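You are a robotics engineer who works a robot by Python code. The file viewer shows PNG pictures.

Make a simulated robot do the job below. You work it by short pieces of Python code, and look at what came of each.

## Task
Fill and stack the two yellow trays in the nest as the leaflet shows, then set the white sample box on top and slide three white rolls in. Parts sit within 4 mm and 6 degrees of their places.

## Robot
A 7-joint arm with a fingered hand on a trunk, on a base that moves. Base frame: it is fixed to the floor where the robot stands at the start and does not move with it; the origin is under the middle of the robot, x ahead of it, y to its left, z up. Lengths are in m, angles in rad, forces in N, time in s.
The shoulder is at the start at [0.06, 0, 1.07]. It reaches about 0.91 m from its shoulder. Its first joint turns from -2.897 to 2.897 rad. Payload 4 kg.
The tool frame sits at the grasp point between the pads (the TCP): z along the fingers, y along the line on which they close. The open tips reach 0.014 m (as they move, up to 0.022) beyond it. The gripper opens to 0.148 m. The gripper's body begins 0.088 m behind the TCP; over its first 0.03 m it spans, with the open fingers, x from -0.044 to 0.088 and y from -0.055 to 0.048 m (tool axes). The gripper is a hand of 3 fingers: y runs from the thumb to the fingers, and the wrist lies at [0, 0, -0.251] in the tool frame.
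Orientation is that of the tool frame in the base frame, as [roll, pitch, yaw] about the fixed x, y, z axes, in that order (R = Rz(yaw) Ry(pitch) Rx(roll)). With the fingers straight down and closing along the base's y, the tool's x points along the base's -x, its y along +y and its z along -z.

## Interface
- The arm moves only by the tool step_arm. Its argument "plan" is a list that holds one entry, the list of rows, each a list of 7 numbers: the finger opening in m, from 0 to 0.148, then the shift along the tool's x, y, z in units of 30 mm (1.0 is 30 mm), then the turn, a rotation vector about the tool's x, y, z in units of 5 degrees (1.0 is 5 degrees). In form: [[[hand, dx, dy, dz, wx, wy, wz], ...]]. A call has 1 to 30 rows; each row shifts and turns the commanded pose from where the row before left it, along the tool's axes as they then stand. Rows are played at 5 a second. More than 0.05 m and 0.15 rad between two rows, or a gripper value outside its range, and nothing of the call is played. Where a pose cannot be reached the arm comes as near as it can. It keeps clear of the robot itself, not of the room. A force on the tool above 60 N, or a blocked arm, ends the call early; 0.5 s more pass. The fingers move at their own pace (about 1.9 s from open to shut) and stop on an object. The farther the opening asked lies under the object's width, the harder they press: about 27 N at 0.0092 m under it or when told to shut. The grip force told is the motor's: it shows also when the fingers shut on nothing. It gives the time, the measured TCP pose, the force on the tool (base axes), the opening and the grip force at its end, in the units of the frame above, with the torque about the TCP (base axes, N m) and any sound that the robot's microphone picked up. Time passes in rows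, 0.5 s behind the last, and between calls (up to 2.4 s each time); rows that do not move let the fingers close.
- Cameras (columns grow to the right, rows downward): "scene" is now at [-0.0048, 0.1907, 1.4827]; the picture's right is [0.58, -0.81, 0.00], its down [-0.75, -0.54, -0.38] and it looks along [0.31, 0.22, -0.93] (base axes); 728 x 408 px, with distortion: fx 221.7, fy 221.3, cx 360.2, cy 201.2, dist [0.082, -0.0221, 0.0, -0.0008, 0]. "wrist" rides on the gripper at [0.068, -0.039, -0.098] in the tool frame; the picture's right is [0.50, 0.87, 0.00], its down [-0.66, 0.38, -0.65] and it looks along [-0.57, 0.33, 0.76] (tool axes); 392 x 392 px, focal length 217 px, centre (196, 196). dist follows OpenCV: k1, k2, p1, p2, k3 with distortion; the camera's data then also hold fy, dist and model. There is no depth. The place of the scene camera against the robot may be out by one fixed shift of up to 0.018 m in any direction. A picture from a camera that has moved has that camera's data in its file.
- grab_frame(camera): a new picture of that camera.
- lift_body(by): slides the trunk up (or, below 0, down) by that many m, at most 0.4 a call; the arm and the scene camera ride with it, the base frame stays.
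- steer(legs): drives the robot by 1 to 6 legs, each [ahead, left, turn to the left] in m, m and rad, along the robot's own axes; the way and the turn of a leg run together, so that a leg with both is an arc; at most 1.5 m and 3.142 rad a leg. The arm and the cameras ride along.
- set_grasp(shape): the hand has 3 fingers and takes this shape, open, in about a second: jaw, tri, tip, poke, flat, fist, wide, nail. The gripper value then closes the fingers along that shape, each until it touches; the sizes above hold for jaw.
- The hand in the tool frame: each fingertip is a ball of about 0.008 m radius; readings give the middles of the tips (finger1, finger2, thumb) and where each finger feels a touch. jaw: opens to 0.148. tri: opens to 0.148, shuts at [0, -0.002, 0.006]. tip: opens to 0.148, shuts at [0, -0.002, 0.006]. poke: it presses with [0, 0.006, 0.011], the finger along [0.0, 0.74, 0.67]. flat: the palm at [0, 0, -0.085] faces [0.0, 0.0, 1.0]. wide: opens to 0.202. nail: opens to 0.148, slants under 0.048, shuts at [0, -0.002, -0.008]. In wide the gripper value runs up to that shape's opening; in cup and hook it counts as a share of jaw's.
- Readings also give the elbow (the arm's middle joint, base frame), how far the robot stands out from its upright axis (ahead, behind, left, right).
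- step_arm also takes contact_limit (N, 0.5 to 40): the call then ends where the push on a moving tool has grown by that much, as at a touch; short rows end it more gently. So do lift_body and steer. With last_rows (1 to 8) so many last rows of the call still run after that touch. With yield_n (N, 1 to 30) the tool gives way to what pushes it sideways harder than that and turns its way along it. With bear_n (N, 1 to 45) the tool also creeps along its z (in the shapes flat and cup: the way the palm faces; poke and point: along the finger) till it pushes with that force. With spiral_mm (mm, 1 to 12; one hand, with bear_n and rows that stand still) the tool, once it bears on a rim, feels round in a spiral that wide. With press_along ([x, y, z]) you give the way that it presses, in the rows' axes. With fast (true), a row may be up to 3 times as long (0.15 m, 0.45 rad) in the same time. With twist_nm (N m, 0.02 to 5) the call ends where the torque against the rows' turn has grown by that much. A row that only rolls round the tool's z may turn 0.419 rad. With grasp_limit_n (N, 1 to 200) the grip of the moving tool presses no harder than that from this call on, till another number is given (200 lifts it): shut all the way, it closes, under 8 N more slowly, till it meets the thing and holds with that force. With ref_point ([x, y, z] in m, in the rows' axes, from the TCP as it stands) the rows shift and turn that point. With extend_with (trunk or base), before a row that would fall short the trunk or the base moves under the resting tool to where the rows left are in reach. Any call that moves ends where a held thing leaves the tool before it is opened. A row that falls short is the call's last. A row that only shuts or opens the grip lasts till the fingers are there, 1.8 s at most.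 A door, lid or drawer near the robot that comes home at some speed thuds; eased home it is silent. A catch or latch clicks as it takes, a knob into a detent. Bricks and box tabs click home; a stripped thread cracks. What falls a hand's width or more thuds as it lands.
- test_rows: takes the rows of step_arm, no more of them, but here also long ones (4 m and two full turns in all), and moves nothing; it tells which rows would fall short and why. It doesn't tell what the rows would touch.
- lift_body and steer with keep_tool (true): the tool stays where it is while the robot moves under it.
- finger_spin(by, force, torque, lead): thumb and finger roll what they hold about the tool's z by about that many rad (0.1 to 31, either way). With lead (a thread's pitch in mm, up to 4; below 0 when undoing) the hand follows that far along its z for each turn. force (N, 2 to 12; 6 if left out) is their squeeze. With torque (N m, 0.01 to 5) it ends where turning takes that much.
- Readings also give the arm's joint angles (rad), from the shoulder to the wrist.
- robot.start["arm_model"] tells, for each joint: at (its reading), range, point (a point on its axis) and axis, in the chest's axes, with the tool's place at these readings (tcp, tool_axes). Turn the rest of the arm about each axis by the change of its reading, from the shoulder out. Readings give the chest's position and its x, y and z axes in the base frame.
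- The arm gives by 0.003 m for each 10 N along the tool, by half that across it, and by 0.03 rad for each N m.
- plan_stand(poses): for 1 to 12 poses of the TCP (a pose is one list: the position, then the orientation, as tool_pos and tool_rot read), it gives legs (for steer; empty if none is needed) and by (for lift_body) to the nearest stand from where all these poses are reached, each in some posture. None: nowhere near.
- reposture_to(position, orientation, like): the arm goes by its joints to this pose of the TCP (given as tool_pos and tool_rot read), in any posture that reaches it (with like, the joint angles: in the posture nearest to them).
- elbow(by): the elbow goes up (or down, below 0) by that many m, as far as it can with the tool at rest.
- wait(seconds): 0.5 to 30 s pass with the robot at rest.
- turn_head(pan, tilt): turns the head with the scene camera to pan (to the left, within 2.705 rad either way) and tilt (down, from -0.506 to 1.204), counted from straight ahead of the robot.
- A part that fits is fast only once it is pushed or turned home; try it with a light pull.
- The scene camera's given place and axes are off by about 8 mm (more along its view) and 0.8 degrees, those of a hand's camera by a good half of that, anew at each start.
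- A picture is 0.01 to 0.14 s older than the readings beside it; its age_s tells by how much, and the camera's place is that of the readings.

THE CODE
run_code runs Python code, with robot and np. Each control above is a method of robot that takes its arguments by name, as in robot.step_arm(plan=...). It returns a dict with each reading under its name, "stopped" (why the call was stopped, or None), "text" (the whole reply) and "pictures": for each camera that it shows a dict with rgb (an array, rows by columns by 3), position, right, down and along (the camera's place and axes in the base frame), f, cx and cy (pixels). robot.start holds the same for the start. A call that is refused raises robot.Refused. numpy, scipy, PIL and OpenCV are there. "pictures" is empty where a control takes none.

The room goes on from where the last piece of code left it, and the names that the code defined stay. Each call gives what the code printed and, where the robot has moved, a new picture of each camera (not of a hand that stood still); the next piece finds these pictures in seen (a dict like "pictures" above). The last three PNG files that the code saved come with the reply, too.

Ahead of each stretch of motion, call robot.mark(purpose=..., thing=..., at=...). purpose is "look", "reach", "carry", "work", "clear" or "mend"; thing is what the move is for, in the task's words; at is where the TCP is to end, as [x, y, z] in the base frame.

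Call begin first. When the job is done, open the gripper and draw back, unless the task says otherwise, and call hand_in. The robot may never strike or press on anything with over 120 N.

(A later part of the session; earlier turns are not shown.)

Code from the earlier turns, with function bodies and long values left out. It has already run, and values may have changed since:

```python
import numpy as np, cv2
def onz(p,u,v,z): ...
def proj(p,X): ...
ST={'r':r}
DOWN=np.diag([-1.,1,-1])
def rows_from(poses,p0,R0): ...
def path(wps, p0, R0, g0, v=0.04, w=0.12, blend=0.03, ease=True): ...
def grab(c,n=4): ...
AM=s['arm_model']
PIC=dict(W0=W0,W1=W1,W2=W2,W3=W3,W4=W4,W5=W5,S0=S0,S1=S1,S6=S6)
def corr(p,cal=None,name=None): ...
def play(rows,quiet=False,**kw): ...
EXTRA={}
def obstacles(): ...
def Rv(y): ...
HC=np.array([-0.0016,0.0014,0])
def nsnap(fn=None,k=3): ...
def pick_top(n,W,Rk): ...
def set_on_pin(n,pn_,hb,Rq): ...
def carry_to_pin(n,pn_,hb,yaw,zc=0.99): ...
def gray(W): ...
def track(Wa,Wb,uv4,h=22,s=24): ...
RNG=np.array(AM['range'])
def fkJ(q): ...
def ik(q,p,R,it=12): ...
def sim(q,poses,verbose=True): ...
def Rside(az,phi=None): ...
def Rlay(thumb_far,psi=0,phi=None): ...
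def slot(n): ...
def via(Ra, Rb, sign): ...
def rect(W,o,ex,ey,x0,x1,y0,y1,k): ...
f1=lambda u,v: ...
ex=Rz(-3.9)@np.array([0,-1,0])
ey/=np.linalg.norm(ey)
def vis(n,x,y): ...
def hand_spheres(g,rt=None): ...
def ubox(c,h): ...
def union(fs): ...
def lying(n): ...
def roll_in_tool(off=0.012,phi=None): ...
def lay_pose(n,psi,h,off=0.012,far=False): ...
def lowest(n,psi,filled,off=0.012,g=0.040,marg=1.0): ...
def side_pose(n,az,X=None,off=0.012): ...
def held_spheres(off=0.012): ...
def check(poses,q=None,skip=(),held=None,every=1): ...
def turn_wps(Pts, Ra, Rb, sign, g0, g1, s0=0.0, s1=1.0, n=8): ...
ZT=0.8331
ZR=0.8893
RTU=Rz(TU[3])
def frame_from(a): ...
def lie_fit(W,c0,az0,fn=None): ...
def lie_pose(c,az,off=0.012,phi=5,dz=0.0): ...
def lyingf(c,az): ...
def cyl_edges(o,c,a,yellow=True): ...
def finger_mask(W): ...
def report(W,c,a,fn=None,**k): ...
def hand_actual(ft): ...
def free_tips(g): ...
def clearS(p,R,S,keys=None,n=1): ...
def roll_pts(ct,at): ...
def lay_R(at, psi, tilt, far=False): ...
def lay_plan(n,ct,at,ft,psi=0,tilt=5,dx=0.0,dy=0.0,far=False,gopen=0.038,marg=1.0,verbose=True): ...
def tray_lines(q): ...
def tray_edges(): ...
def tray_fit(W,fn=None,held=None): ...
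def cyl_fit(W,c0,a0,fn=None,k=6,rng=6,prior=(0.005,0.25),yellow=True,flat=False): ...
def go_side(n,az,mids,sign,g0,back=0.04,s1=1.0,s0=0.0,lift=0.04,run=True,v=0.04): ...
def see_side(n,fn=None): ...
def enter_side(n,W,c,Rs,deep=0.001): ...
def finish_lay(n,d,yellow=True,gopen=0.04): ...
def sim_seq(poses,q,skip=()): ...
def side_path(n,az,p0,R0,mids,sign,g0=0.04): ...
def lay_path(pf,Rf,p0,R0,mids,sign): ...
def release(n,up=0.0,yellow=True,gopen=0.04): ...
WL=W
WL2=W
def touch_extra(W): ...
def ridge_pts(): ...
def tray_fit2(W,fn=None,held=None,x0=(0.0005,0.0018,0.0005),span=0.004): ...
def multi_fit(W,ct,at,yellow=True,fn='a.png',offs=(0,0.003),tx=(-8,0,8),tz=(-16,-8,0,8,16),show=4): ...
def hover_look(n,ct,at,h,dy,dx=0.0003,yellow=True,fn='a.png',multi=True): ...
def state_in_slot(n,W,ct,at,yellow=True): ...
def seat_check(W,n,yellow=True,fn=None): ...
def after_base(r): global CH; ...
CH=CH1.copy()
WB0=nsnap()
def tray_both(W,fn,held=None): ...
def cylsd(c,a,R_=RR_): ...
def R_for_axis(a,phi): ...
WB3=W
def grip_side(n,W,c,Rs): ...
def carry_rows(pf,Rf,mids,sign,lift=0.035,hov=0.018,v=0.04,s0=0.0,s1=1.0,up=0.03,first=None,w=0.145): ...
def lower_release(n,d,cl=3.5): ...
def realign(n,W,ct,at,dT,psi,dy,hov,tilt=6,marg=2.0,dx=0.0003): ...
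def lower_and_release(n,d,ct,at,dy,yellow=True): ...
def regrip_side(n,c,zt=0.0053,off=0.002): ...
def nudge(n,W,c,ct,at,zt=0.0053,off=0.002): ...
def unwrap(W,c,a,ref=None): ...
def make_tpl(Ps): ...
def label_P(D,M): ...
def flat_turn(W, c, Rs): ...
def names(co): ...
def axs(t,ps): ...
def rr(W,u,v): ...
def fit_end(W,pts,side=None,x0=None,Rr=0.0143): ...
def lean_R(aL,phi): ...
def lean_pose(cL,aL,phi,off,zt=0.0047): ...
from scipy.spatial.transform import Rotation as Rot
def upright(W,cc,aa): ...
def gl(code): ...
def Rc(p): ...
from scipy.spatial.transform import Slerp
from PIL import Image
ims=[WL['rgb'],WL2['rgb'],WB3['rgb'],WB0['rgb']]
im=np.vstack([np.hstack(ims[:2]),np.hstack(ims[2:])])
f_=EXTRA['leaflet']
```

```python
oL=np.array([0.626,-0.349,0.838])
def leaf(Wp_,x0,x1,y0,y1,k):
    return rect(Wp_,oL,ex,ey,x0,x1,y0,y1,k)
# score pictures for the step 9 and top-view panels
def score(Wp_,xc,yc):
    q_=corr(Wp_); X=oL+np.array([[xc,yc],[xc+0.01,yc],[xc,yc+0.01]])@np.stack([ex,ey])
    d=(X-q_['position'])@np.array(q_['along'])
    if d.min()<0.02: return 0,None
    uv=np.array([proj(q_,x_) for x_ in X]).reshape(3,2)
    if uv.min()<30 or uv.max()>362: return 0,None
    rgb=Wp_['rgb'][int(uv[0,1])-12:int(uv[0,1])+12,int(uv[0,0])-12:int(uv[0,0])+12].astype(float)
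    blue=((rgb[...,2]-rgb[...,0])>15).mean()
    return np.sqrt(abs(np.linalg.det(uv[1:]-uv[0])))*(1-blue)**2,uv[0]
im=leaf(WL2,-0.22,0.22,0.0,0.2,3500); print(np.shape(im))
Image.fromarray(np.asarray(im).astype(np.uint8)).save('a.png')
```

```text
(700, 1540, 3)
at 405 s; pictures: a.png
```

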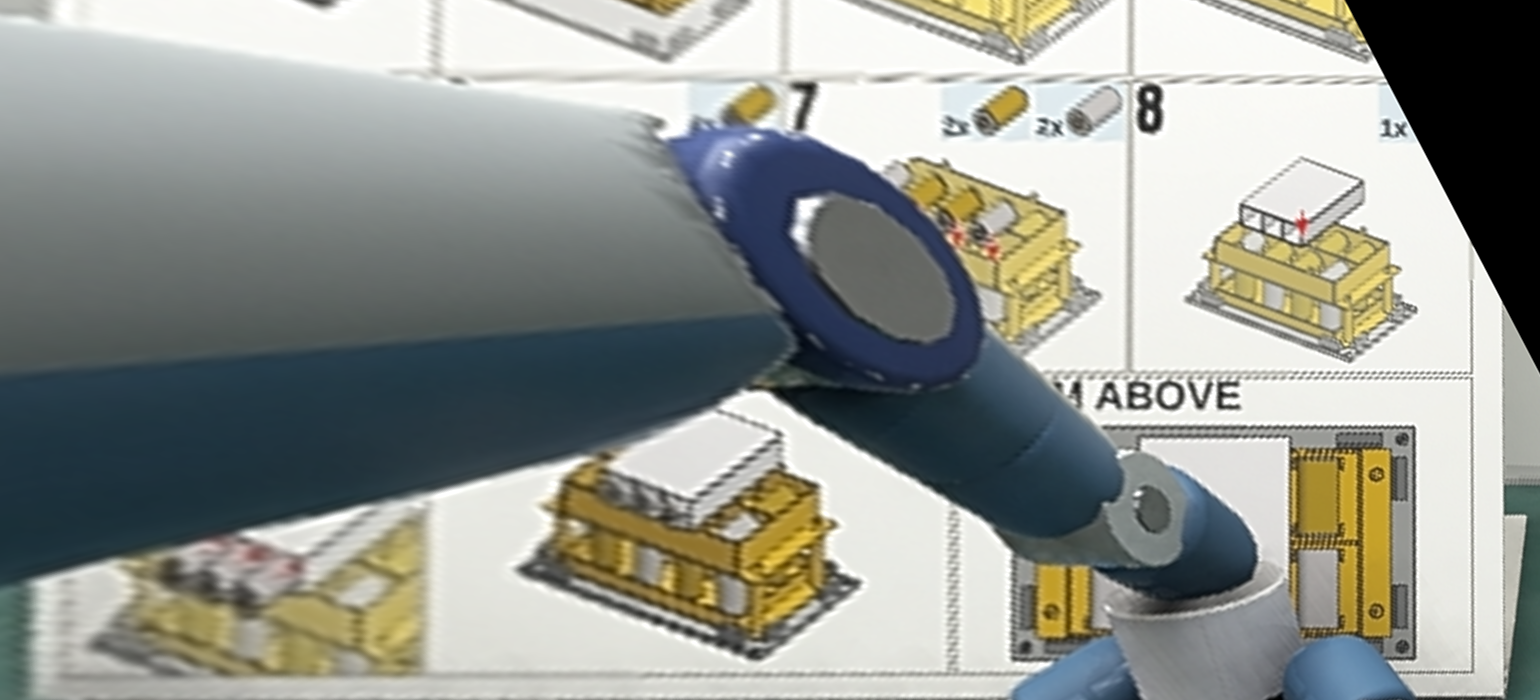

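```python
allW={k:v for k,v in PIC.items() if k.startswith('W')}
def best(xc,yc,n=4):
    L=[]
    for k,v in allW.items():
        try:
            s_,uv=score(v,xc,yc)
        except Exception as e_: s_=0
        L.append((s_,k))
    L.sort(reverse=True); return L[:n]
b1=best(0.127,0.018,6); b2=best(-0.16,0.05,4); b3=best(-0.025,0.05,4); print(b1,b2,b3)
ims=[np.asarray(leaf(allW[k],0.06,0.2,0.0,0.09,5000)) for s_,k in b1]
h_=min(i.shape[0] for i in ims); w_=min(i.shape[1] for i in ims); ims=[i[:h_,:w_] for i in ims]
Image.fromarray(np.vstack([np.hstack(ims[0:2]),np.hstack(ims[2:4]),np.hstack(ims[4:6])]).astype(np.uint8)).save('a.png')
ims=[np.asarray(leaf(allW[k],-0.215,-0.085,0.0,0.1,5000)) for s_,k in b2[:2]]+[np.asarray(leaf(allW[k],-0.09,0.04,0.0,0.1,5000)) for s_,k in b3[:2]]
h_=min(i.shape[0] for i in ims); w_=min(i.shape[1] for i in ims); ims=[i[:h_,:w_] for i in ims]
Image.fromarray(np.vstack([np.hstack(ims[0:2]),np.hstack(ims[2:4])]).astype(np.uint8)).save('b.png')
```

```text
[(np.float64(11.216647366738718), 'W75'), (np.float64(11.137227059963227), 'W76'), (np.float64(9.824652729844676), 'W74'), (np.float64(8.359989497407147), 'W19'), (np.float64(8.208748516674735), 'W20'), (np.float64(7.576576558047754), 'W70')] [(np.float64(10.726206728744097), 'W24'), (np.float64(9.092688582963241), 'W9'), (np.float64(8.454731908885336), 'W8'), (np.float64(7.264812311350357), 'W102')] [(np.float64(18.74141159125102), 'W35'), (np.float64(14.851774571003817), 'W34'), (np.float64(6.300977176369325), 'W75'), (np.float64(6.295075559970278), 'W76')]
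at 405 s; pictures: a.png, b.png
```

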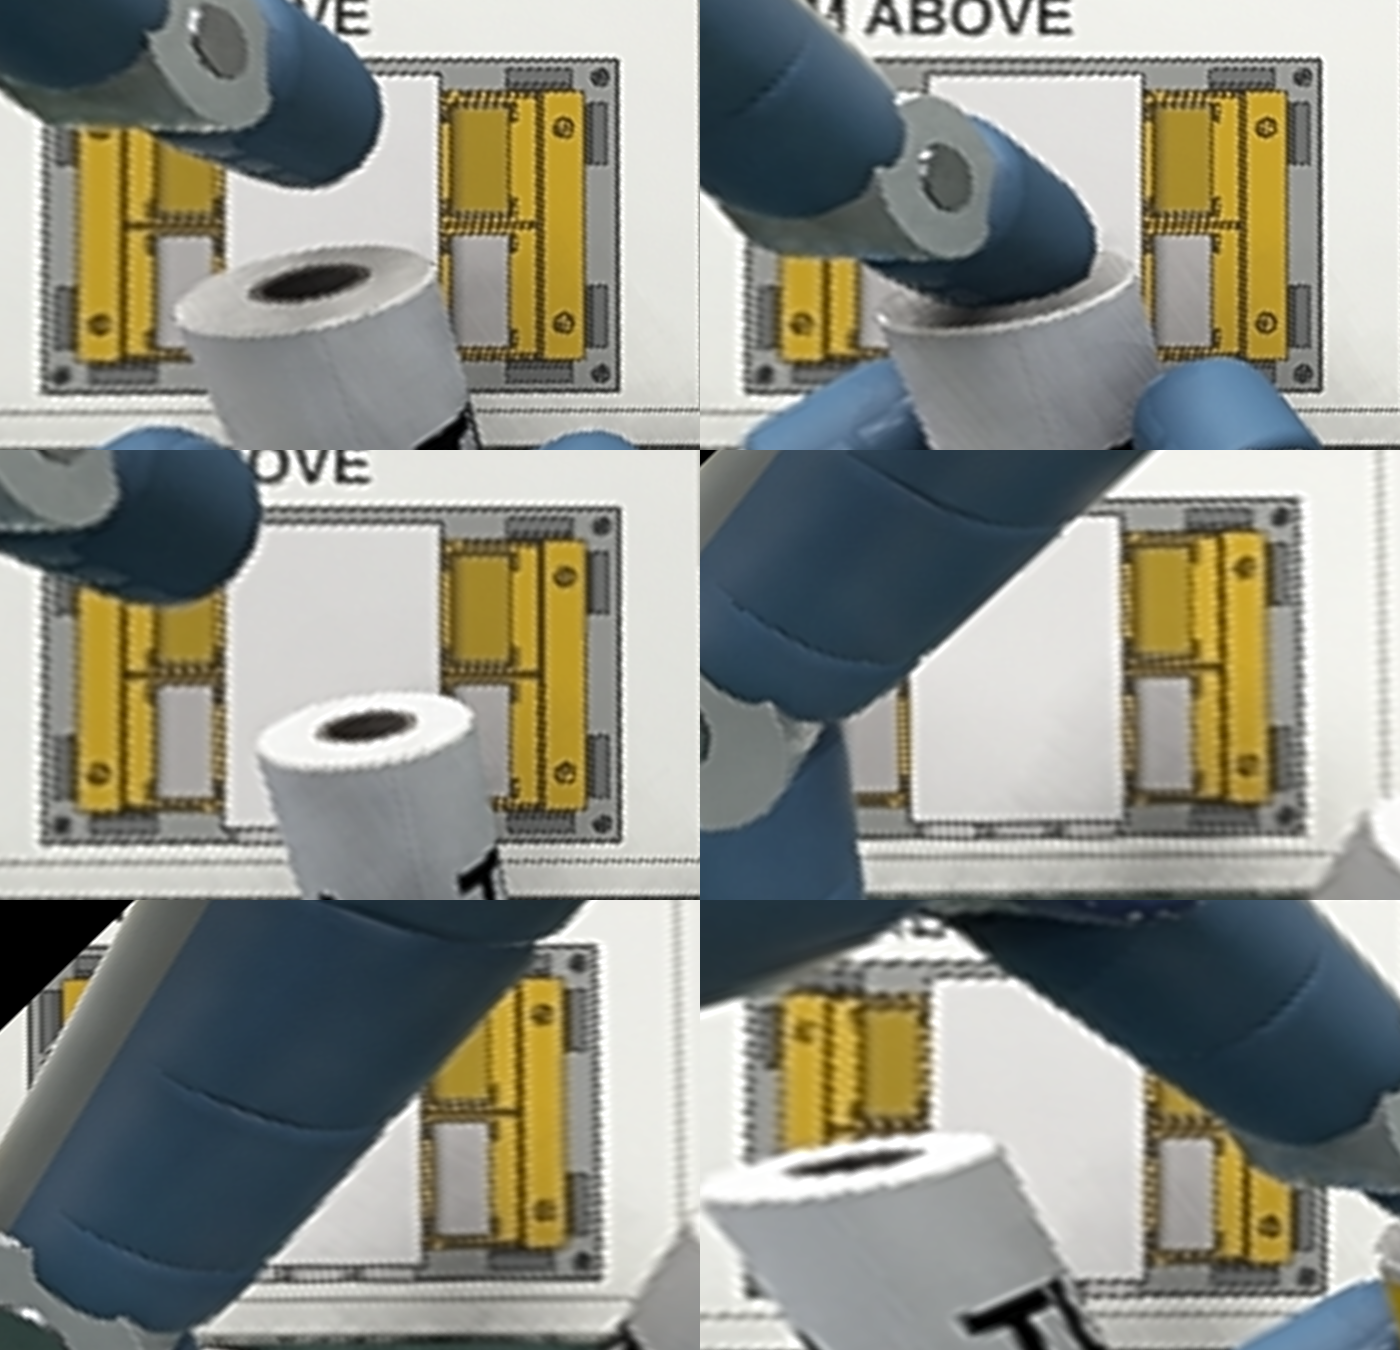

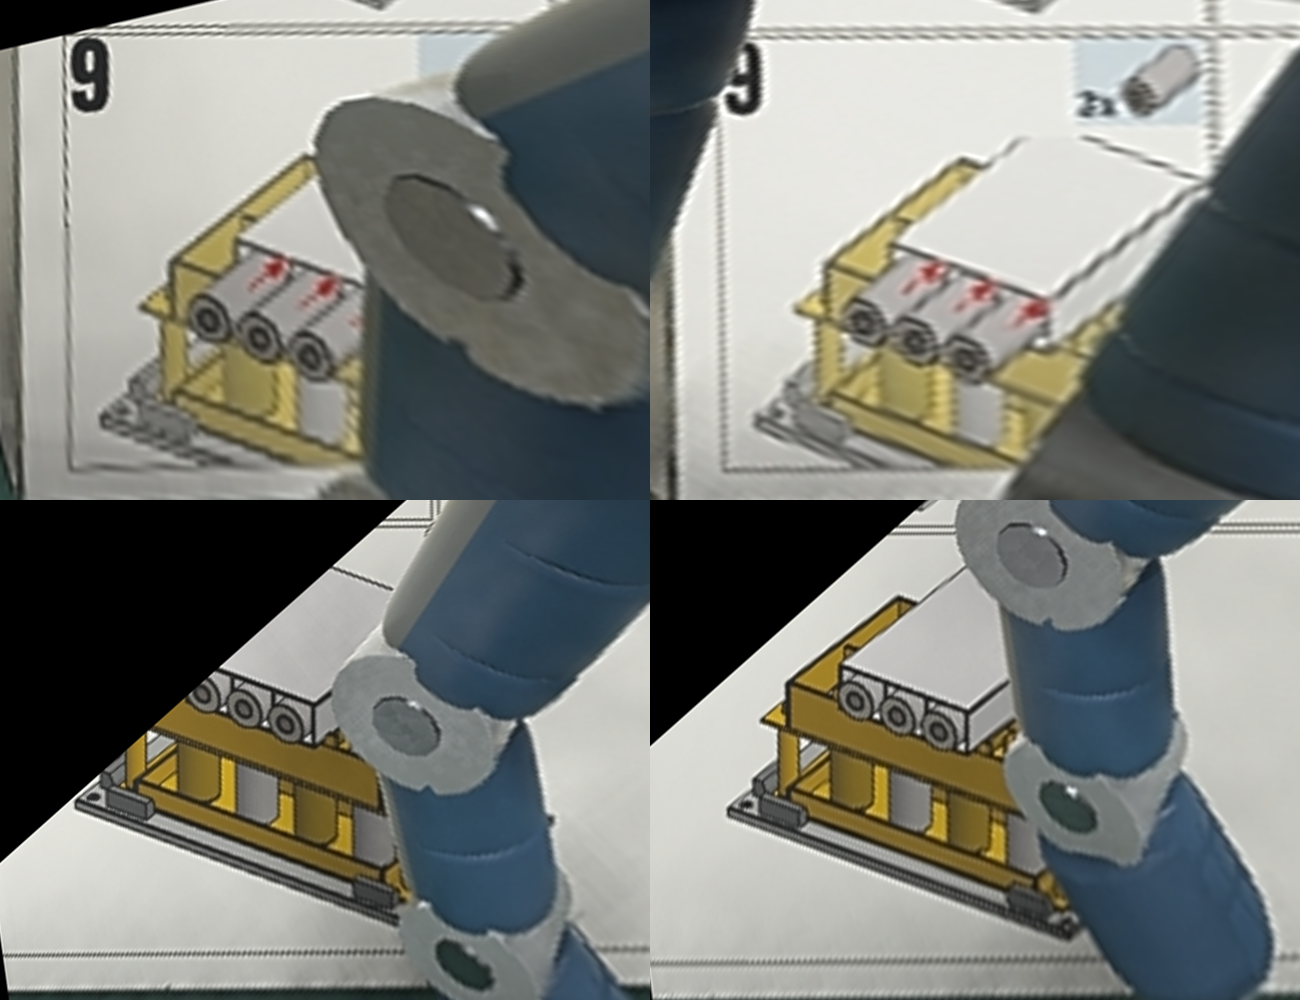

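```python
print(robot.start.get('stands out'), ST['r']['stands out'])
S_=grab('scene')
print(type(S_), S_.keys() if isinstance(S_,dict) else '')
Image.fromarray(np.asarray(S_['rgb']).astype(np.uint8)[90:408,220:500]).resize((1120,1272),Image.LANCZOS).save('a.png')
for g in (0.148,0.124,0.05,0.0):
    print(g); print((hand_spheres(g)*1000).round(0).astype(int).tolist())
print(RNG)
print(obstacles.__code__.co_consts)
```

```text
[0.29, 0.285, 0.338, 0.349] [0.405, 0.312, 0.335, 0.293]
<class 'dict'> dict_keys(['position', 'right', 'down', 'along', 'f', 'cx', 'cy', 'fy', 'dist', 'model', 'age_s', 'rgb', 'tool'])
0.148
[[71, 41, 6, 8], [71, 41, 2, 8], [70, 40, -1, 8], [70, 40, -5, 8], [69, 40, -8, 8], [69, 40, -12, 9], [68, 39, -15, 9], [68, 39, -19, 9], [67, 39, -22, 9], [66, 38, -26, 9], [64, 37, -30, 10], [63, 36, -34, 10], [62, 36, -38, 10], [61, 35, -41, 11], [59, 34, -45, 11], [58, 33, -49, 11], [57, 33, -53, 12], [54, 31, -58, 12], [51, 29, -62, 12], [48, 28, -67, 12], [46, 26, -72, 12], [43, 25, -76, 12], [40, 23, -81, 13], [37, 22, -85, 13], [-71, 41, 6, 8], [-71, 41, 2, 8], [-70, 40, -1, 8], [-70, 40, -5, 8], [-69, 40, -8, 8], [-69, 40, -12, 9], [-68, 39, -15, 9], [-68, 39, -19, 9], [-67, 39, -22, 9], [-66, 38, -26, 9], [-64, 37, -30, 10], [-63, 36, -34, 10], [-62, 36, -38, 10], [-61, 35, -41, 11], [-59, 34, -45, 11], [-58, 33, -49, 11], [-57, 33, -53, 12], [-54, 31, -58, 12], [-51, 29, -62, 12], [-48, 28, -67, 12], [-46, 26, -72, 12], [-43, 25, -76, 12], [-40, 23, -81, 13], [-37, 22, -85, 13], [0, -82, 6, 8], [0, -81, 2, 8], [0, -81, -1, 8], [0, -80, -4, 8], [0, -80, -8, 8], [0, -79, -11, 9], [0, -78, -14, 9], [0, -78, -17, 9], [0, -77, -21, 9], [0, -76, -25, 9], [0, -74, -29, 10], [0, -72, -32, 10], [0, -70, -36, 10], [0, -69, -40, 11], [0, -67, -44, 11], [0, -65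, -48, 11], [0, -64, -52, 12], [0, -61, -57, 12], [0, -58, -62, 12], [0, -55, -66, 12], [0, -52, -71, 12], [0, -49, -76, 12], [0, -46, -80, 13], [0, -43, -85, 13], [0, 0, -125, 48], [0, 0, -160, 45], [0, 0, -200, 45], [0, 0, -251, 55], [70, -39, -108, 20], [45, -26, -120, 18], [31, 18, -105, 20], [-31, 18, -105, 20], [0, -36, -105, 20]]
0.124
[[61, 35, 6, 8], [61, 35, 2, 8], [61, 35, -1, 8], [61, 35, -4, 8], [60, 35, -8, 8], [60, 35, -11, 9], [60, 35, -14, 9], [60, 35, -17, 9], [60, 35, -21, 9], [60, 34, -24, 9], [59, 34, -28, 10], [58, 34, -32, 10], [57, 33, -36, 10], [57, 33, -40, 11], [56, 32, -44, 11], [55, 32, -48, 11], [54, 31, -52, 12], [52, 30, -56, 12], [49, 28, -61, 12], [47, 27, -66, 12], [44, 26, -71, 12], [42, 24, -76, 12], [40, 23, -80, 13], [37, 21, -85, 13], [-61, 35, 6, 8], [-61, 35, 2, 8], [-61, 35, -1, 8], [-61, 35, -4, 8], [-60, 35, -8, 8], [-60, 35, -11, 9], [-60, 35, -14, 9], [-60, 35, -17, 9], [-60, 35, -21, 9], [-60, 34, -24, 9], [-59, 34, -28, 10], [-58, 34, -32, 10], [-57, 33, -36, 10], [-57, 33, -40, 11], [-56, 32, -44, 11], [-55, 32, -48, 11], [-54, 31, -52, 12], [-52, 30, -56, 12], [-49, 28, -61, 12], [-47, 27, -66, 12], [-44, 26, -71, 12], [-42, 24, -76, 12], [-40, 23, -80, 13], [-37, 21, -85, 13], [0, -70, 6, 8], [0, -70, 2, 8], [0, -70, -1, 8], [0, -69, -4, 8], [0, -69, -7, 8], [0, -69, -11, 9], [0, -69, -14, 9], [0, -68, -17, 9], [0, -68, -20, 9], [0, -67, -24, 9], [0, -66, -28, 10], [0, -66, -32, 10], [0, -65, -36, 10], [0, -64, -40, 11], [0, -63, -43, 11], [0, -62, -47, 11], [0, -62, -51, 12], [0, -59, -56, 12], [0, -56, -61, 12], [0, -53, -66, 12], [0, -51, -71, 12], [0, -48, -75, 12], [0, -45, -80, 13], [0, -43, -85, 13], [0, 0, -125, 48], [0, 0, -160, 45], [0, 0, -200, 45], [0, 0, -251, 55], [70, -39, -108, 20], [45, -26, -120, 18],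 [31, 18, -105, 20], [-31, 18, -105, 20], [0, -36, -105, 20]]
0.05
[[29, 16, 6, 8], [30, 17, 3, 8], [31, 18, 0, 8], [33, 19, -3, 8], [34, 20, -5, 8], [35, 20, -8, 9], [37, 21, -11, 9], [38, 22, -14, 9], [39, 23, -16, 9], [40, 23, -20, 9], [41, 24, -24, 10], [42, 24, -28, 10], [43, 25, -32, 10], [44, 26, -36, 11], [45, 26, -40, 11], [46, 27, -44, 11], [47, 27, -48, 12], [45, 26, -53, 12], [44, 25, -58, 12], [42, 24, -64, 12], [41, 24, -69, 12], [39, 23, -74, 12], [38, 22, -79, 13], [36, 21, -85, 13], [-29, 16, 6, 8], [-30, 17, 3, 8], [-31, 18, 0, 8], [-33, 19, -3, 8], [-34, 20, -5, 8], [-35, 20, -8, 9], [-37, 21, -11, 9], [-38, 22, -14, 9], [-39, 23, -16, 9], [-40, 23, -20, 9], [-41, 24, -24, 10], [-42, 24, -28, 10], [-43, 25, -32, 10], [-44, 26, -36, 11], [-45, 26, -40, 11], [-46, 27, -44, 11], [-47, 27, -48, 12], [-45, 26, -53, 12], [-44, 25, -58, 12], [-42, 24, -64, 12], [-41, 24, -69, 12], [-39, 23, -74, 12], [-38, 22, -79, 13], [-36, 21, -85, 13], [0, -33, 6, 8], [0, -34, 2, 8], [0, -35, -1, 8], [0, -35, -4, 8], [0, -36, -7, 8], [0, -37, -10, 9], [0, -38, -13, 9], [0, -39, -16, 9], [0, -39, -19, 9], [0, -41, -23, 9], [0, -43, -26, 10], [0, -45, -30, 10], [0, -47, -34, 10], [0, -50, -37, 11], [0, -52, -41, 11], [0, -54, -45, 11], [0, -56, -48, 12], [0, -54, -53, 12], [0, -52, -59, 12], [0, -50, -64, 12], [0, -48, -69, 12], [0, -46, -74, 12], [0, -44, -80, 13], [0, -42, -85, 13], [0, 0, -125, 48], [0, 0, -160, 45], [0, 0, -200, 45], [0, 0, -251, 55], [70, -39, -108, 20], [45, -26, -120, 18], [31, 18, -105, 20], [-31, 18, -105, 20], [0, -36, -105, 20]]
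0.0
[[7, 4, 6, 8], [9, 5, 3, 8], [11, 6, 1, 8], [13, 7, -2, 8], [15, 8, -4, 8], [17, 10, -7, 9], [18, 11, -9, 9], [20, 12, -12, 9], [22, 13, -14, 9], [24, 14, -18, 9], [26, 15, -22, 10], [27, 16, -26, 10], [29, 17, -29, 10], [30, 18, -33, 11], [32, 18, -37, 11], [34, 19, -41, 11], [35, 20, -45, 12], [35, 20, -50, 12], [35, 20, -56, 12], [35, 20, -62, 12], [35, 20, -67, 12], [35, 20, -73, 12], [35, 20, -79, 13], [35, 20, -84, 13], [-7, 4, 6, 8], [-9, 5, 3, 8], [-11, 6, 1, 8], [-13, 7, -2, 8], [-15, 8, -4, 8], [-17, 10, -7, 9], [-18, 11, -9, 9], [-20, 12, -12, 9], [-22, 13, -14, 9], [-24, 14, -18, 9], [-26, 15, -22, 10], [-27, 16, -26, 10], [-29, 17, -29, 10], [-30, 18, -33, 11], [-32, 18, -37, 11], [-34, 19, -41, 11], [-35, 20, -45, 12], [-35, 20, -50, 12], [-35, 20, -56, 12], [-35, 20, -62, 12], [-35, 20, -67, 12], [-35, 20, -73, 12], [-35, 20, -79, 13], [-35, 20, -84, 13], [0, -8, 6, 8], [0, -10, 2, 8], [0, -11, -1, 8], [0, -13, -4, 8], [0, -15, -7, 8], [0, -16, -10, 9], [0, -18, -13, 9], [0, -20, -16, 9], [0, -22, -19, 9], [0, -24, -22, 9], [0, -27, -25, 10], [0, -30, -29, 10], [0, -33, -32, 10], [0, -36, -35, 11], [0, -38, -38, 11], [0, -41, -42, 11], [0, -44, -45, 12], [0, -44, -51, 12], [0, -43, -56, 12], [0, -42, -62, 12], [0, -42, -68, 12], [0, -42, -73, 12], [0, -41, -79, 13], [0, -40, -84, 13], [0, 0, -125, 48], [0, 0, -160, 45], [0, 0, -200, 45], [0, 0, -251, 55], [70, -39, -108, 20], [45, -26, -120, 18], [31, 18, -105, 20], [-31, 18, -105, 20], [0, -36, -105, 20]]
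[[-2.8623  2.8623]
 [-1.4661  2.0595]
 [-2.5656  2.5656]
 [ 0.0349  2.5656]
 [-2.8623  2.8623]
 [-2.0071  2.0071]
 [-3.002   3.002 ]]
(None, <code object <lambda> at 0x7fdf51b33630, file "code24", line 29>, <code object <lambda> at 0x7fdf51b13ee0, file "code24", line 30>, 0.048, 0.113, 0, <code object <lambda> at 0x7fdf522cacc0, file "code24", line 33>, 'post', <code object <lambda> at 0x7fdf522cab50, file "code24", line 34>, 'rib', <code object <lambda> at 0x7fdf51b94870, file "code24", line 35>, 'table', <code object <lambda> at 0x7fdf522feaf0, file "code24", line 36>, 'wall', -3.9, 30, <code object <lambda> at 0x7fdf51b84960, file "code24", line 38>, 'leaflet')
at 405 s; pictures: a.png
```

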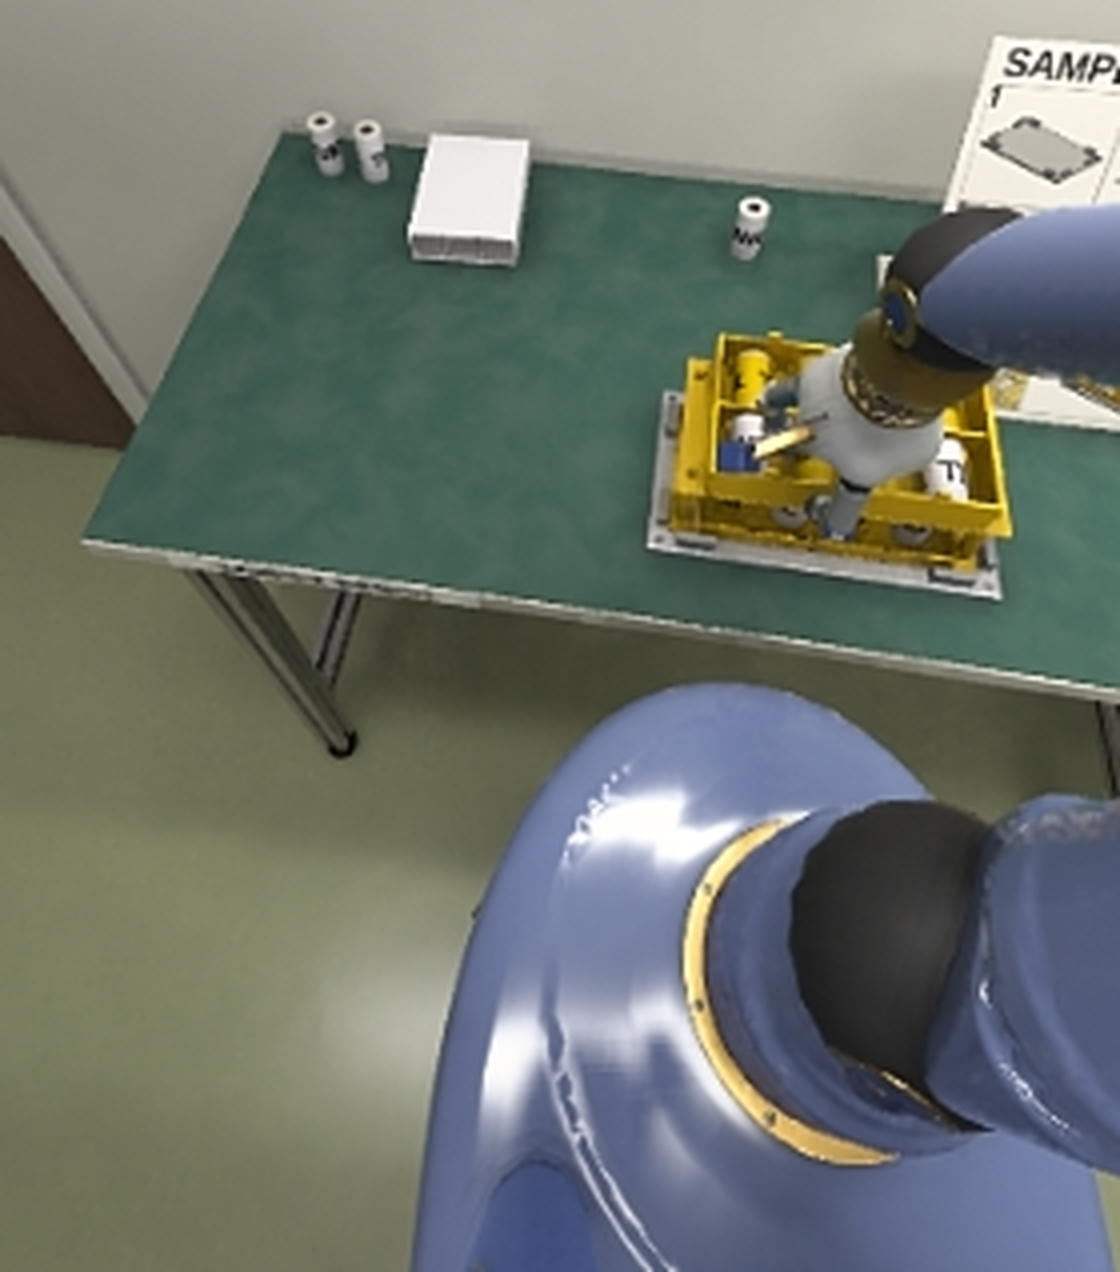

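```python
Sq=corr(S_)
for nm,(u,v,z) in dict(edgeL=(220+85/4,90+538/4,ZT),edgeM=(220+600/4,90+612/4,ZT),edgeR=(220+1100/4,90+683/4,ZT),foot=(220+342/4,90+745/4,0.0),
   FL=(220+408/4,90+229/4,ZT+0.037),FR=(220+519/4,90+236/4,ZT+0.037),BL=(220+431/4,90+135/4,ZT+0.037),BR=(220+530/4,90+141/4,ZT+0.037),
   w1=(220+321/4,90+120/4,ZR),w2=(220+368/4,90+128/4,ZR),g1=(220+754/4,90+206/4,ZR),dome=(220+720/4,90+682/4,0.88)).items():
    print(nm,onz(Sq,u-0.5,v-0.5,z).round(4))
Wq=PIC['W152']; 
ims=[PIC[k]['rgb'][0:200,0:260] for k in ('W151','W152','W153')]
Image.fromarray(np.asarray(PIC['W153']['rgb'][0:260,0:300]).astype(np.uint8)).resize((1200,1040),Image.LANCZOS).save('a.png')
```

```text
edgeL [0.4434 0.53   0.8331]
edgeM [0.4154 0.1079 0.8331]
edgeR [ 0.397  -0.2677  0.8331]
foot [0.4965 0.4949 0.    ]
FL [0.7871 0.3246 0.8701]
FR [0.7891 0.2143 0.8701]
BL [0.9297 0.3251 0.8701]
BR [0.9318 0.2186 0.8701]
w1 [0.9152 0.4361 0.8893]
w2 [0.9087 0.3854 0.8893]
g1 [ 0.8327 -0.0144  0.8893]
dome [0.3518 0.0213 0.88  ]
at 405 s; pictures: a.png
```

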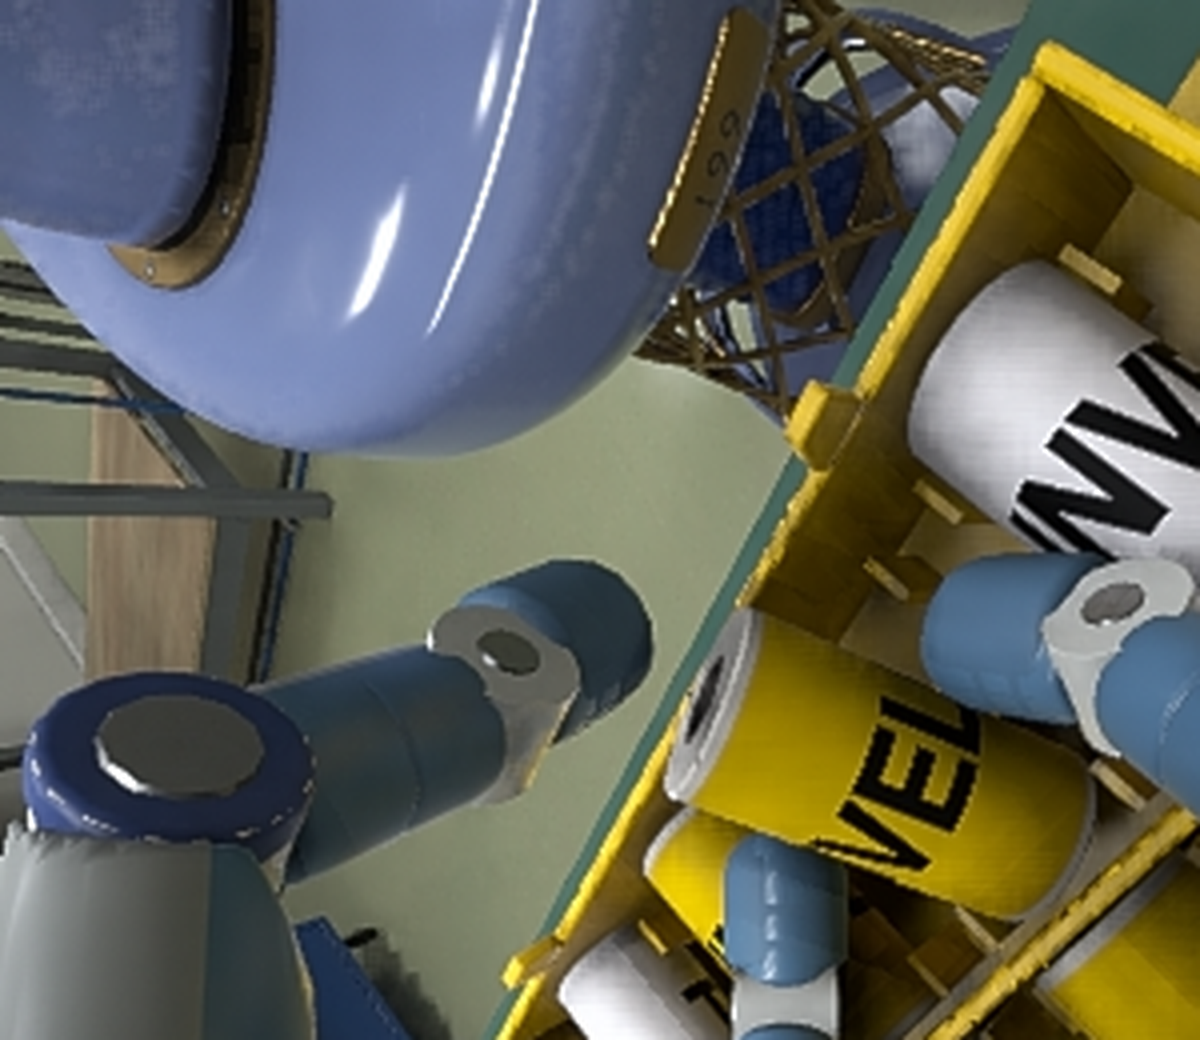

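```python
print(CH, AM.keys() if isinstance(AM,dict) else type(AM), HC, DOWN)
def eul(R_): return Rot.from_matrix(R_).as_euler('xyz')
def tiltR(Rk,az,t):
    # tilt the hand so that the wrist leans toward the robot, the robot lying opposite to azimuth az
    ax=np.array([np.sin(np.radians(az)),-np.cos(np.radians(az)),0])
    return Rot.from_rotvec(ax*np.radians(t)).as_matrix()@Rk
print(tiltR(Rv(-90),0,15).round(2))
Xt=RTU[:,0]; Yt=RTU[:,1]
Rins=np.stack([Yt,np.array([0,0,1.0]),Xt],1); print(np.linalg.det(Rins))
cB=np.array([0.5463,-0.0696,0.9423])
P_={'boxpick':(np.array([0.82,0.27,0.86]),Rv(-89)),'boxplace':(cB+np.array([-0.03,0,0.027]),Rv(-93.5)),
 'g1':(np.array([0.83,-0.014,0.884]),tiltR(Rv(-116),-26,12)),'w2':(np.array([0.905,0.387,0.884]),tiltR(Rv(-82),8,15)),'w1':(np.array([0.911,0.437,0.884]),tiltR(Rv(-78),12,18))}
for i,Y in enumerate((-0.0343,0,0.0343)):
    for X in (-0.15,-0.085):
        P_['ins%d_%d'%(i,X*1000)]=(cB+RTU@np.array([X,Y,0.017]),Rins)
for B in ((0.155,0.26),(0.155,0.29)):
    offB=np.array([B[0]-0.1242,B[1]+0.031,0])
    print(B)
    for k,(p_,R_) in P_.items():
        o_=robot.plan_stand(poses=[[*map(float,p_-offB),*map(float,eul(R_))]])
        print(' ',k,o_.get('legs'),o_.get('by'),o_['text'][:80].replace('\n',' | '))
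```

```text
[ 0.1216 -0.0309  1.0713] dict_keys(['at', 'range', 'point', 'axis', 'slides', 'tcp', 'tool_axes']) [-0.0016  0.0014  0.    ] [[-1.  0.  0.]
 [ 0.  1.  0.]
 [ 0.  0. -1.]]
[[-0.    0.97  0.26]
 [ 1.    0.    0.  ]
 [-0.    0.26 -0.97]]
1.0
(0.155, 0.26)
  boxpick [[0.075, 0.0, 0.0]] 0.0 legs: [[0.075, 0.0, 0.0]] | by: 0.0
  boxplace [] 0.0 legs: [] | by: 0.0
  g1 [[0.075, -0.075, 0.0]] 0.0 legs: [[0.075, -0.075, 0.0]] | by: 0.0
  w2 [[0.225, 0.0, 0.0]] -0.2 legs: [[0.225, 0.0, 0.0]] | by: -0.2
  w1 [[0.225, 0.0, 0.0]] -0.2 legs: [[0.225, 0.0, 0.0]] | by: -0.2
  ins0_-150 [] 0.0 legs: [] | by: 0.0
  ins0_-85 [] 0.0 legs: [] | by: 0.0
  ins1_-150 [] 0.0 legs: [] | by: 0.0
  ins1_-85 [] 0.0 legs: [] | by: 0.0
  ins2_-150 [] 0.0 legs: [] | by: 0.0
  ins2_-85 [] 0.0 legs: [] | by: 0.0
(0.155, 0.29)
  boxpick [[0.075, 0.0, 0.0]] 0.0 legs: [[0.075, 0.0, 0.0]] | by: 0.0
  boxplace [] 0.0 legs: [] | by: 0.0
  g1 [[0.075, -0.075, 0.0]] 0.0 legs: [[0.075, -0.075, 0.0]] | by: 0.0
  w2 [[0.225, 0.0, 0.0]] -0.2 legs: [[0.225, 0.0, 0.0]] | by: -0.2
  w1 [[0.075, 0.075, 0.0]] 0.0 legs: [[0.075, 0.075, 0.0]] | by: 0.0
  ins0_-150 [] 0.0 legs: [] | by: 0.0
  ins0_-85 [] 0.0 legs: [] | by: 0.0
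  ins1_-150 [] 0.0 legs: [] | by: 0.0
  ins1_-85 [] 0.0 legs: [] | by: 0.0
  ins2_-150 [] 0.0 legs: [] | by: 0.0
  ins2_-85 [] 0.0 legs: [] | by: 0.0
at 405 s; pictures: scene, wrist
```

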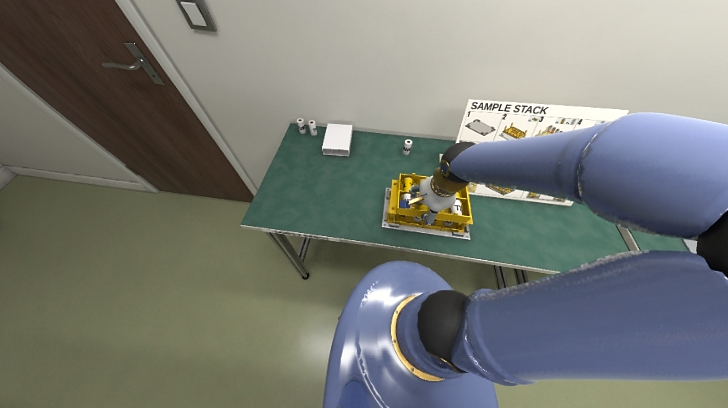

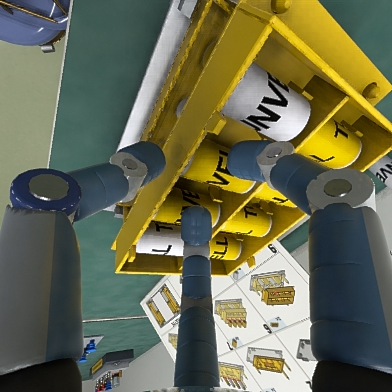

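```python
def test_seq(seq,B,n=6):
    offB=np.array([B[0]-0.1242,B[1]+0.031,0])
    p0,R0=ST['cmd']; poses=[]; a_=(p0,R0)
    for (p_,R_) in seq:
        p_=p_-offB; sl=Slerp([0,1],Rot.from_matrix([a_[1],R_]))
        for t in np.linspace(0,1,n+1)[1:]: poses.append((a_[0]+(p_-a_[0])*t,sl(t).as_matrix(),0.05))
        a_=(p_,R_)
    rows=rows_from(poses,p0,R0)
    return robot.test_rows(plan=[rows])['text'].split('fingertips')[0][:260].replace('\n',' | ')
q0=np.array(ST['r']['joint angles'])
def ikB(p_,R_,B,q=None):
    offB=np.array([B[0]-0.1242,B[1]+0.031,0])
    o_=ik((q if q is not None else np.array([0,0.8,0,1.0,0,1.3,0.])).copy(),p_-offB,R_,100)
    return o_[0].round(2),round(float(o_[1]),4)
B=(0.155,0.29)
for k in ('boxpick','g1','w2','w1'):
    p_,R_=P_[k]
    print(k,ikB(p_,R_,B),test_seq([(p_+[-0.1,0,0.08],R_),(p_,R_)],B))
```

```text
boxpick (array([ 0.03,  1.  ,  0.  ,  1.04, -0.  ,  1.1 , -0.05]), 0.0) every row is in reach | 
g1 (array([ 0.42,  1.1 , -0.09,  0.77,  0.09,  1.06, -0.04]), 0.0) every row is in reach | 
w2 (array([-0.13,  1.1 ,  0.03,  0.8 , -0.03,  0.99,  0.01]), 0.0) every row is in reach | 
w1 (array([-0.19,  1.11,  0.04,  0.78, -0.05,  0.94,  0.02]), 0.0) every row is in reach |
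at 405 s; pictures: scene, wrist
```

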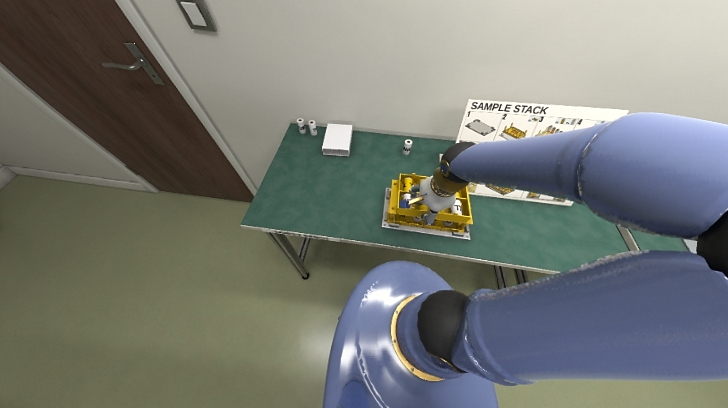

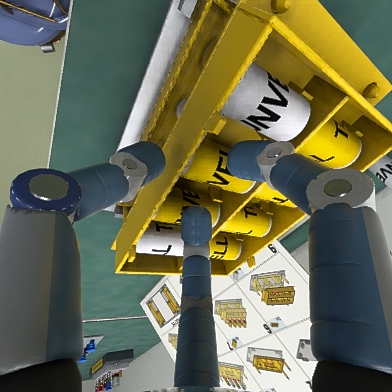

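```python
for B in ((0.155,0.27),(0.155,0.29)):
    print(B)
    for k,az in (('g1',-26),('w2',8),('w1',12)):
        for t in (0,5,8,11,14):
            p_=P_[k][0]; R_=tiltR(Rv(-90+az),az,t)
            q_,e_=ikB(p_,R_,B)
            print(' ',k,t,q_[3],e_,end=' |')
        print()
    for i in (0,2):
        pa,Ra=P_['ins%d_-150'%i]; pb,_=P_['ins%d_-85'%i]
        mid=(np.array([0.55,0.02,1.03]),tiltR(Rv(-100),-10,35))
        print(' ins',i,test_seq([(P_['w1'][0]+[-0.1,0,0.08],P_['w1'][1]),mid,(pa+[0,0,0.03],Ra),(pb,Ra)],B,6))
```

```text
(0.155, 0.27)
  g1 0 0.66 0.0344 |  g1 5 0.42 0.0 |  g1 8 0.67 0.0 |  g1 11 0.82 0.0 |  g1 14 0.94 0.0 |
  w2 0 0.03 0.498 |  w2 5 0.7 0.0386 |  w2 8 0.33 0.0071 |  w2 11 0.51 0.0 |  w2 14 0.71 0.0 |
  w1 0 0.03 0.4765 |  w1 5 0.03 0.4552 |  w1 8 0.03 0.1546 |  w1 11 0.41 0.0117 |  w1 14 0.44 0.0 |
 ins 0 every row is in reach | 
 ins 2 every row is in reach | 
(0.155, 0.29)
  g1 0 0.03 0.1466 |  g1 5 0.14 0.0058 |  g1 8 0.53 0.0 |  g1 11 0.72 0.0 |  g1 14 0.86 0.0 |
  w2 0 0.03 0.1044 |  w2 5 0.03 0.1097 |  w2 8 0.22 0.0031 |  w2 11 0.57 0.0 |  w2 14 0.75 0.0 |
  w1 0 0.03 0.6854 |  w1 5 0.03 0.2813 |  w1 8 0.45 0.0228 |  w1 11 0.17 0.0047 |  w1 14 0.54 0.0 |
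 ins 0 every row is in reach | 
 ins 2 every row is in reach |
at 405 s; pictures: scene, wrist
```

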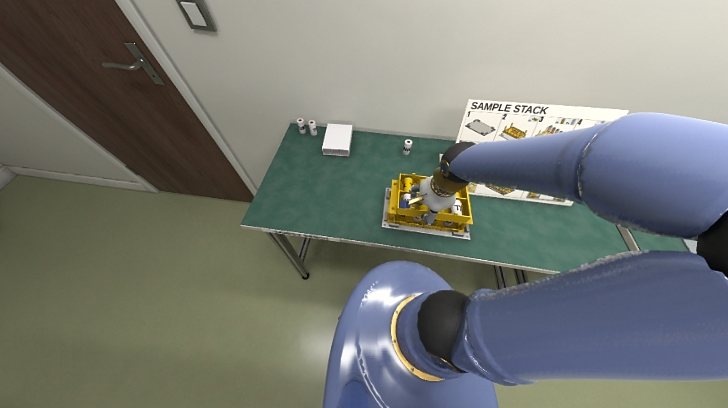

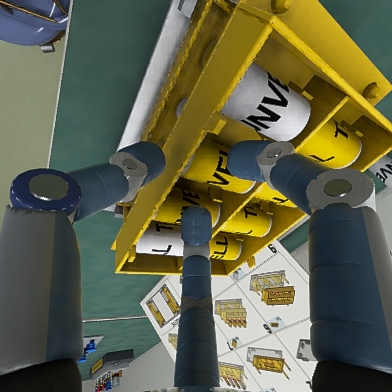

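```python
pc_,Rc_=ST['cmd']
Rb=Rv(-90.3)
pu=np.array([0.585,-0.04,1.015])
sl=Slerp([0,1],Rot.from_matrix([Rc_,Rb]))
wps=[(pc_+np.array([0.0,0,0.03]),sl(0.2).as_matrix(),0.045),(pu,Rb,0.10)]
poses=path(wps,pc_,Rc_,0.04,0.03,0.12,0.015)
rows=rows_from(poses,pc_,Rc_)
t_=robot.test_rows(plan=[rows])['text']; print(t_[:30]); check(poses)
```

```text
every row is in reach
fingerti
hand mm [(13.9, 'uwalls'), (27.9, 'uwalls'), (36.3, 'uwalls'), (51.0, 'ulugs'), (52.8, 'ulugs'), (55.0, 'ulugs')] min (13.9, 'uwalls', 0) | arm (0.207, 'ulugs') ik 0.0 q [-1.03  0.57 -1.39  1.88  0.61  1.21 -0.56] margin 0.1
at 405 s; pictures: scene, wrist
```

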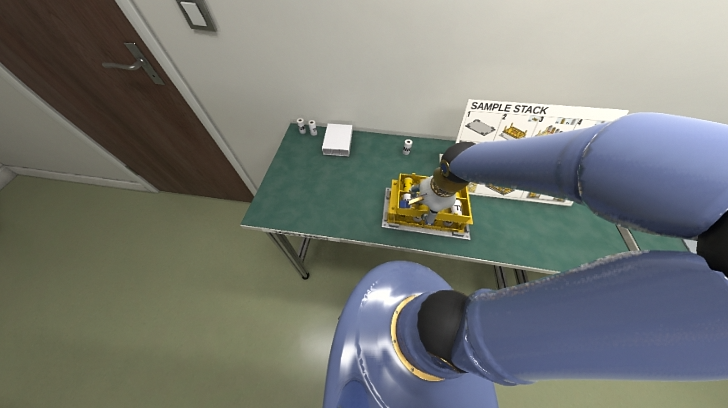

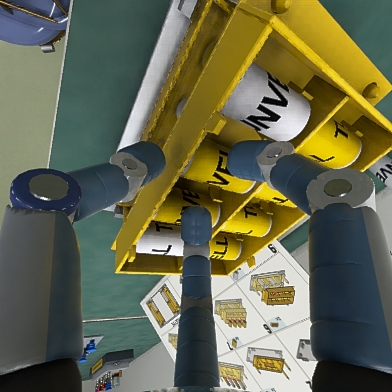

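```python
robot.mark(purpose='clear',thing='upper yellow tray',at=[float(v) for v in pu])
r=play(rows)
WT=nsnap()
print(tray_fit2(WT,'a.png'))
```

```text
t 406.8 stop None | pos [ 0.5862 -0.0421  1.0152] err mm [ 1.2 -2.1  0.2] mrad [-2.  2.  2.] rd [-0.6 -0.8 -1.1] F [-0.2, -0.5, -0.4] T [0.0, 0.0, 0.01] w 0.0981 gf 0.0 q [-0.909, 0.408, -1.155, 1.88, 0.414, 1.124, -0.403]
  > fingertips: [[0.0492, 0.0289, 0.0063], [-0.0501, 0.0293, 0.0063], [-0.0002, -0.0576, 0.0056]]
tray (ridges) shift mm [0.9 1.2 1.4] n 288 score 0.54
[0.0009 0.0012 0.0014]
at 407 s; pictures: scene, wrist, a.png
```

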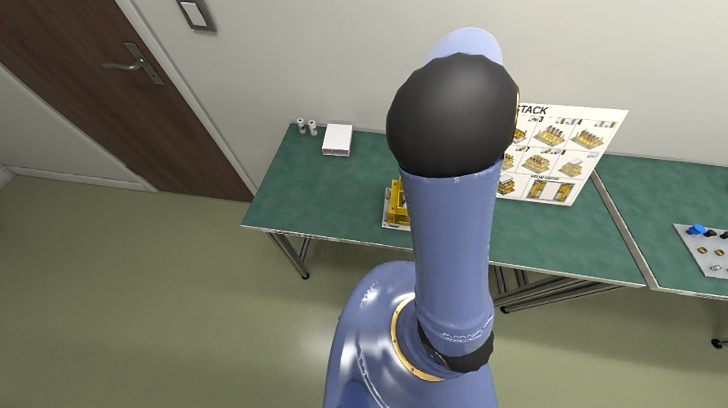

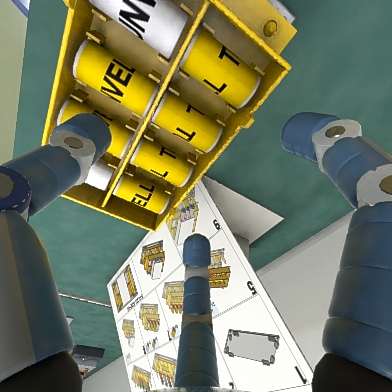

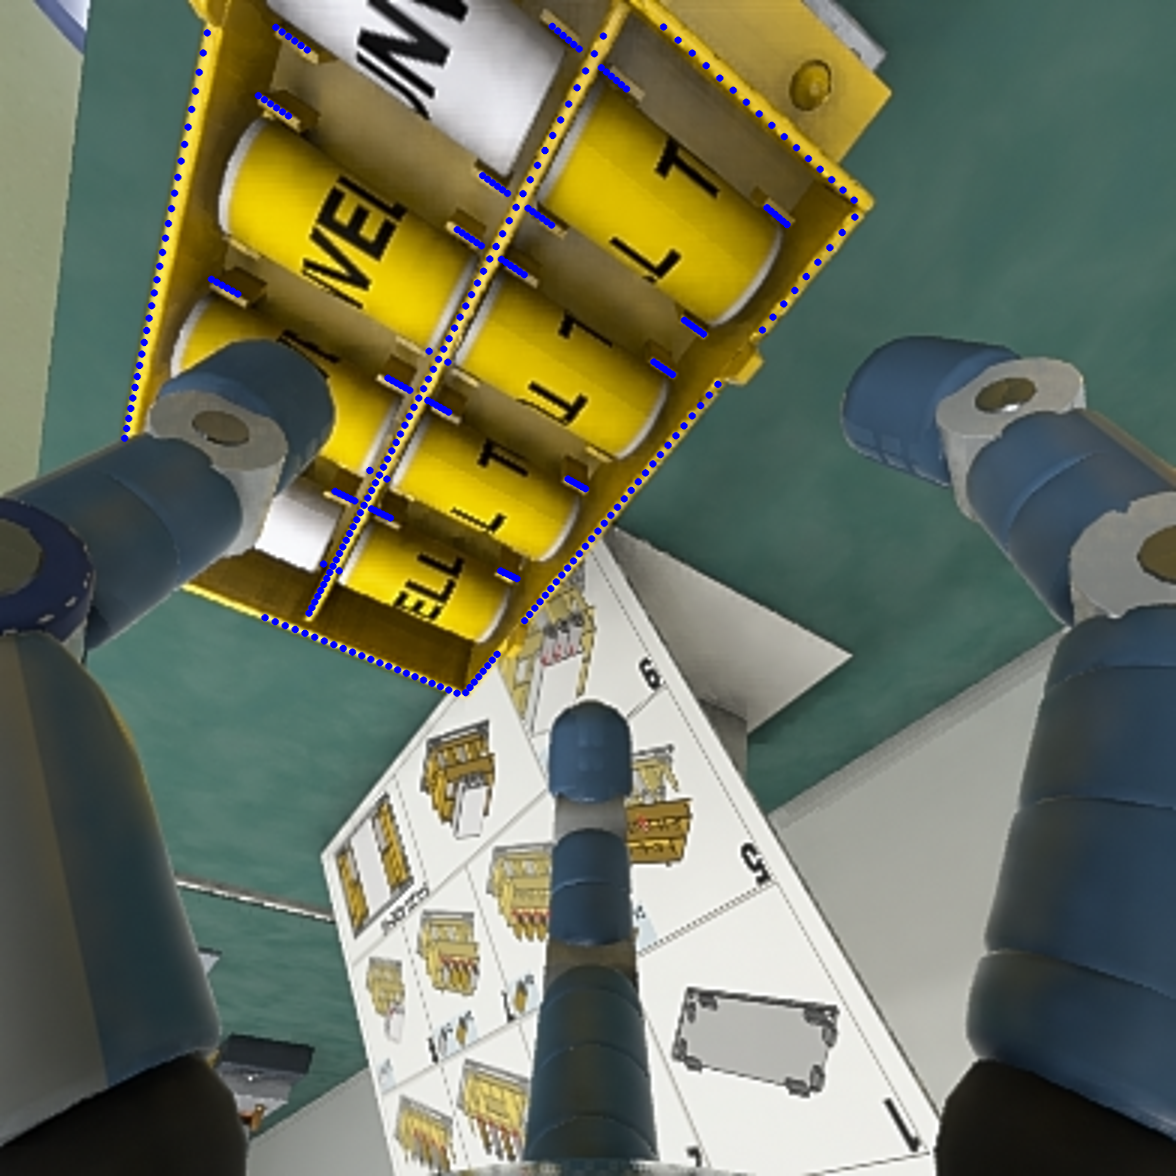

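```python
robot.mark(purpose='reach',thing='white sample box',at=[0.618,0.279,1.015])
r=robot.steer(legs=[[0.031,0.321,0.0]])
print(r['text'][:900])
after_base(r)
print(CH,ST['cmd'][0])
```

```text
time_s: 409.5
tool_pos: [0.6173, 0.2773, 1.013]
tool_rot: [-3.139, 0.002, 1.566]
contact_force: [-0.3, 0.2, 0.5]
ft_torque: [0.0, -0.02, 0.03]
gripper_width: 0.0984
grasp_force: 0.0
shape: jaw
fingertips: [[0.0492, 0.0289, 0.0063], [-0.0501, 0.0293, 0.0063], [-0.0002, -0.0576, 0.0056]]
joint angles: [-0.909, 0.408, -1.155, 1.88, 0.414, 1.124, -0.403]
elbow: [0.3312, 0.3859, 1.3728]
trunk travel left (down, up): [-0.506, 0.084]
robot x, y, heading: [0.1528, 0.2927, -0.006]
stands out: [0.515, 0.322, 0.336, 0.28]
chest position: [0.1527, 0.2903, 1.0708]
chest axes: [[1.0, -0.0056, -0.0001], [0.0056, 1.0, -0.0003], [0.0001, 0.0003, 1.0]]
head pan, tilt: [0.101, 1.002]
None chest [0.1527 0.2903 1.0708] base [0.1528, 0.2927, -0.006] tool [0.6184 0.2798 1.0135]
[0.1527 0.2903 1.0708] [0.6184 0.2798 1.0135]
at 410 s; pictures: scene, wrist
```

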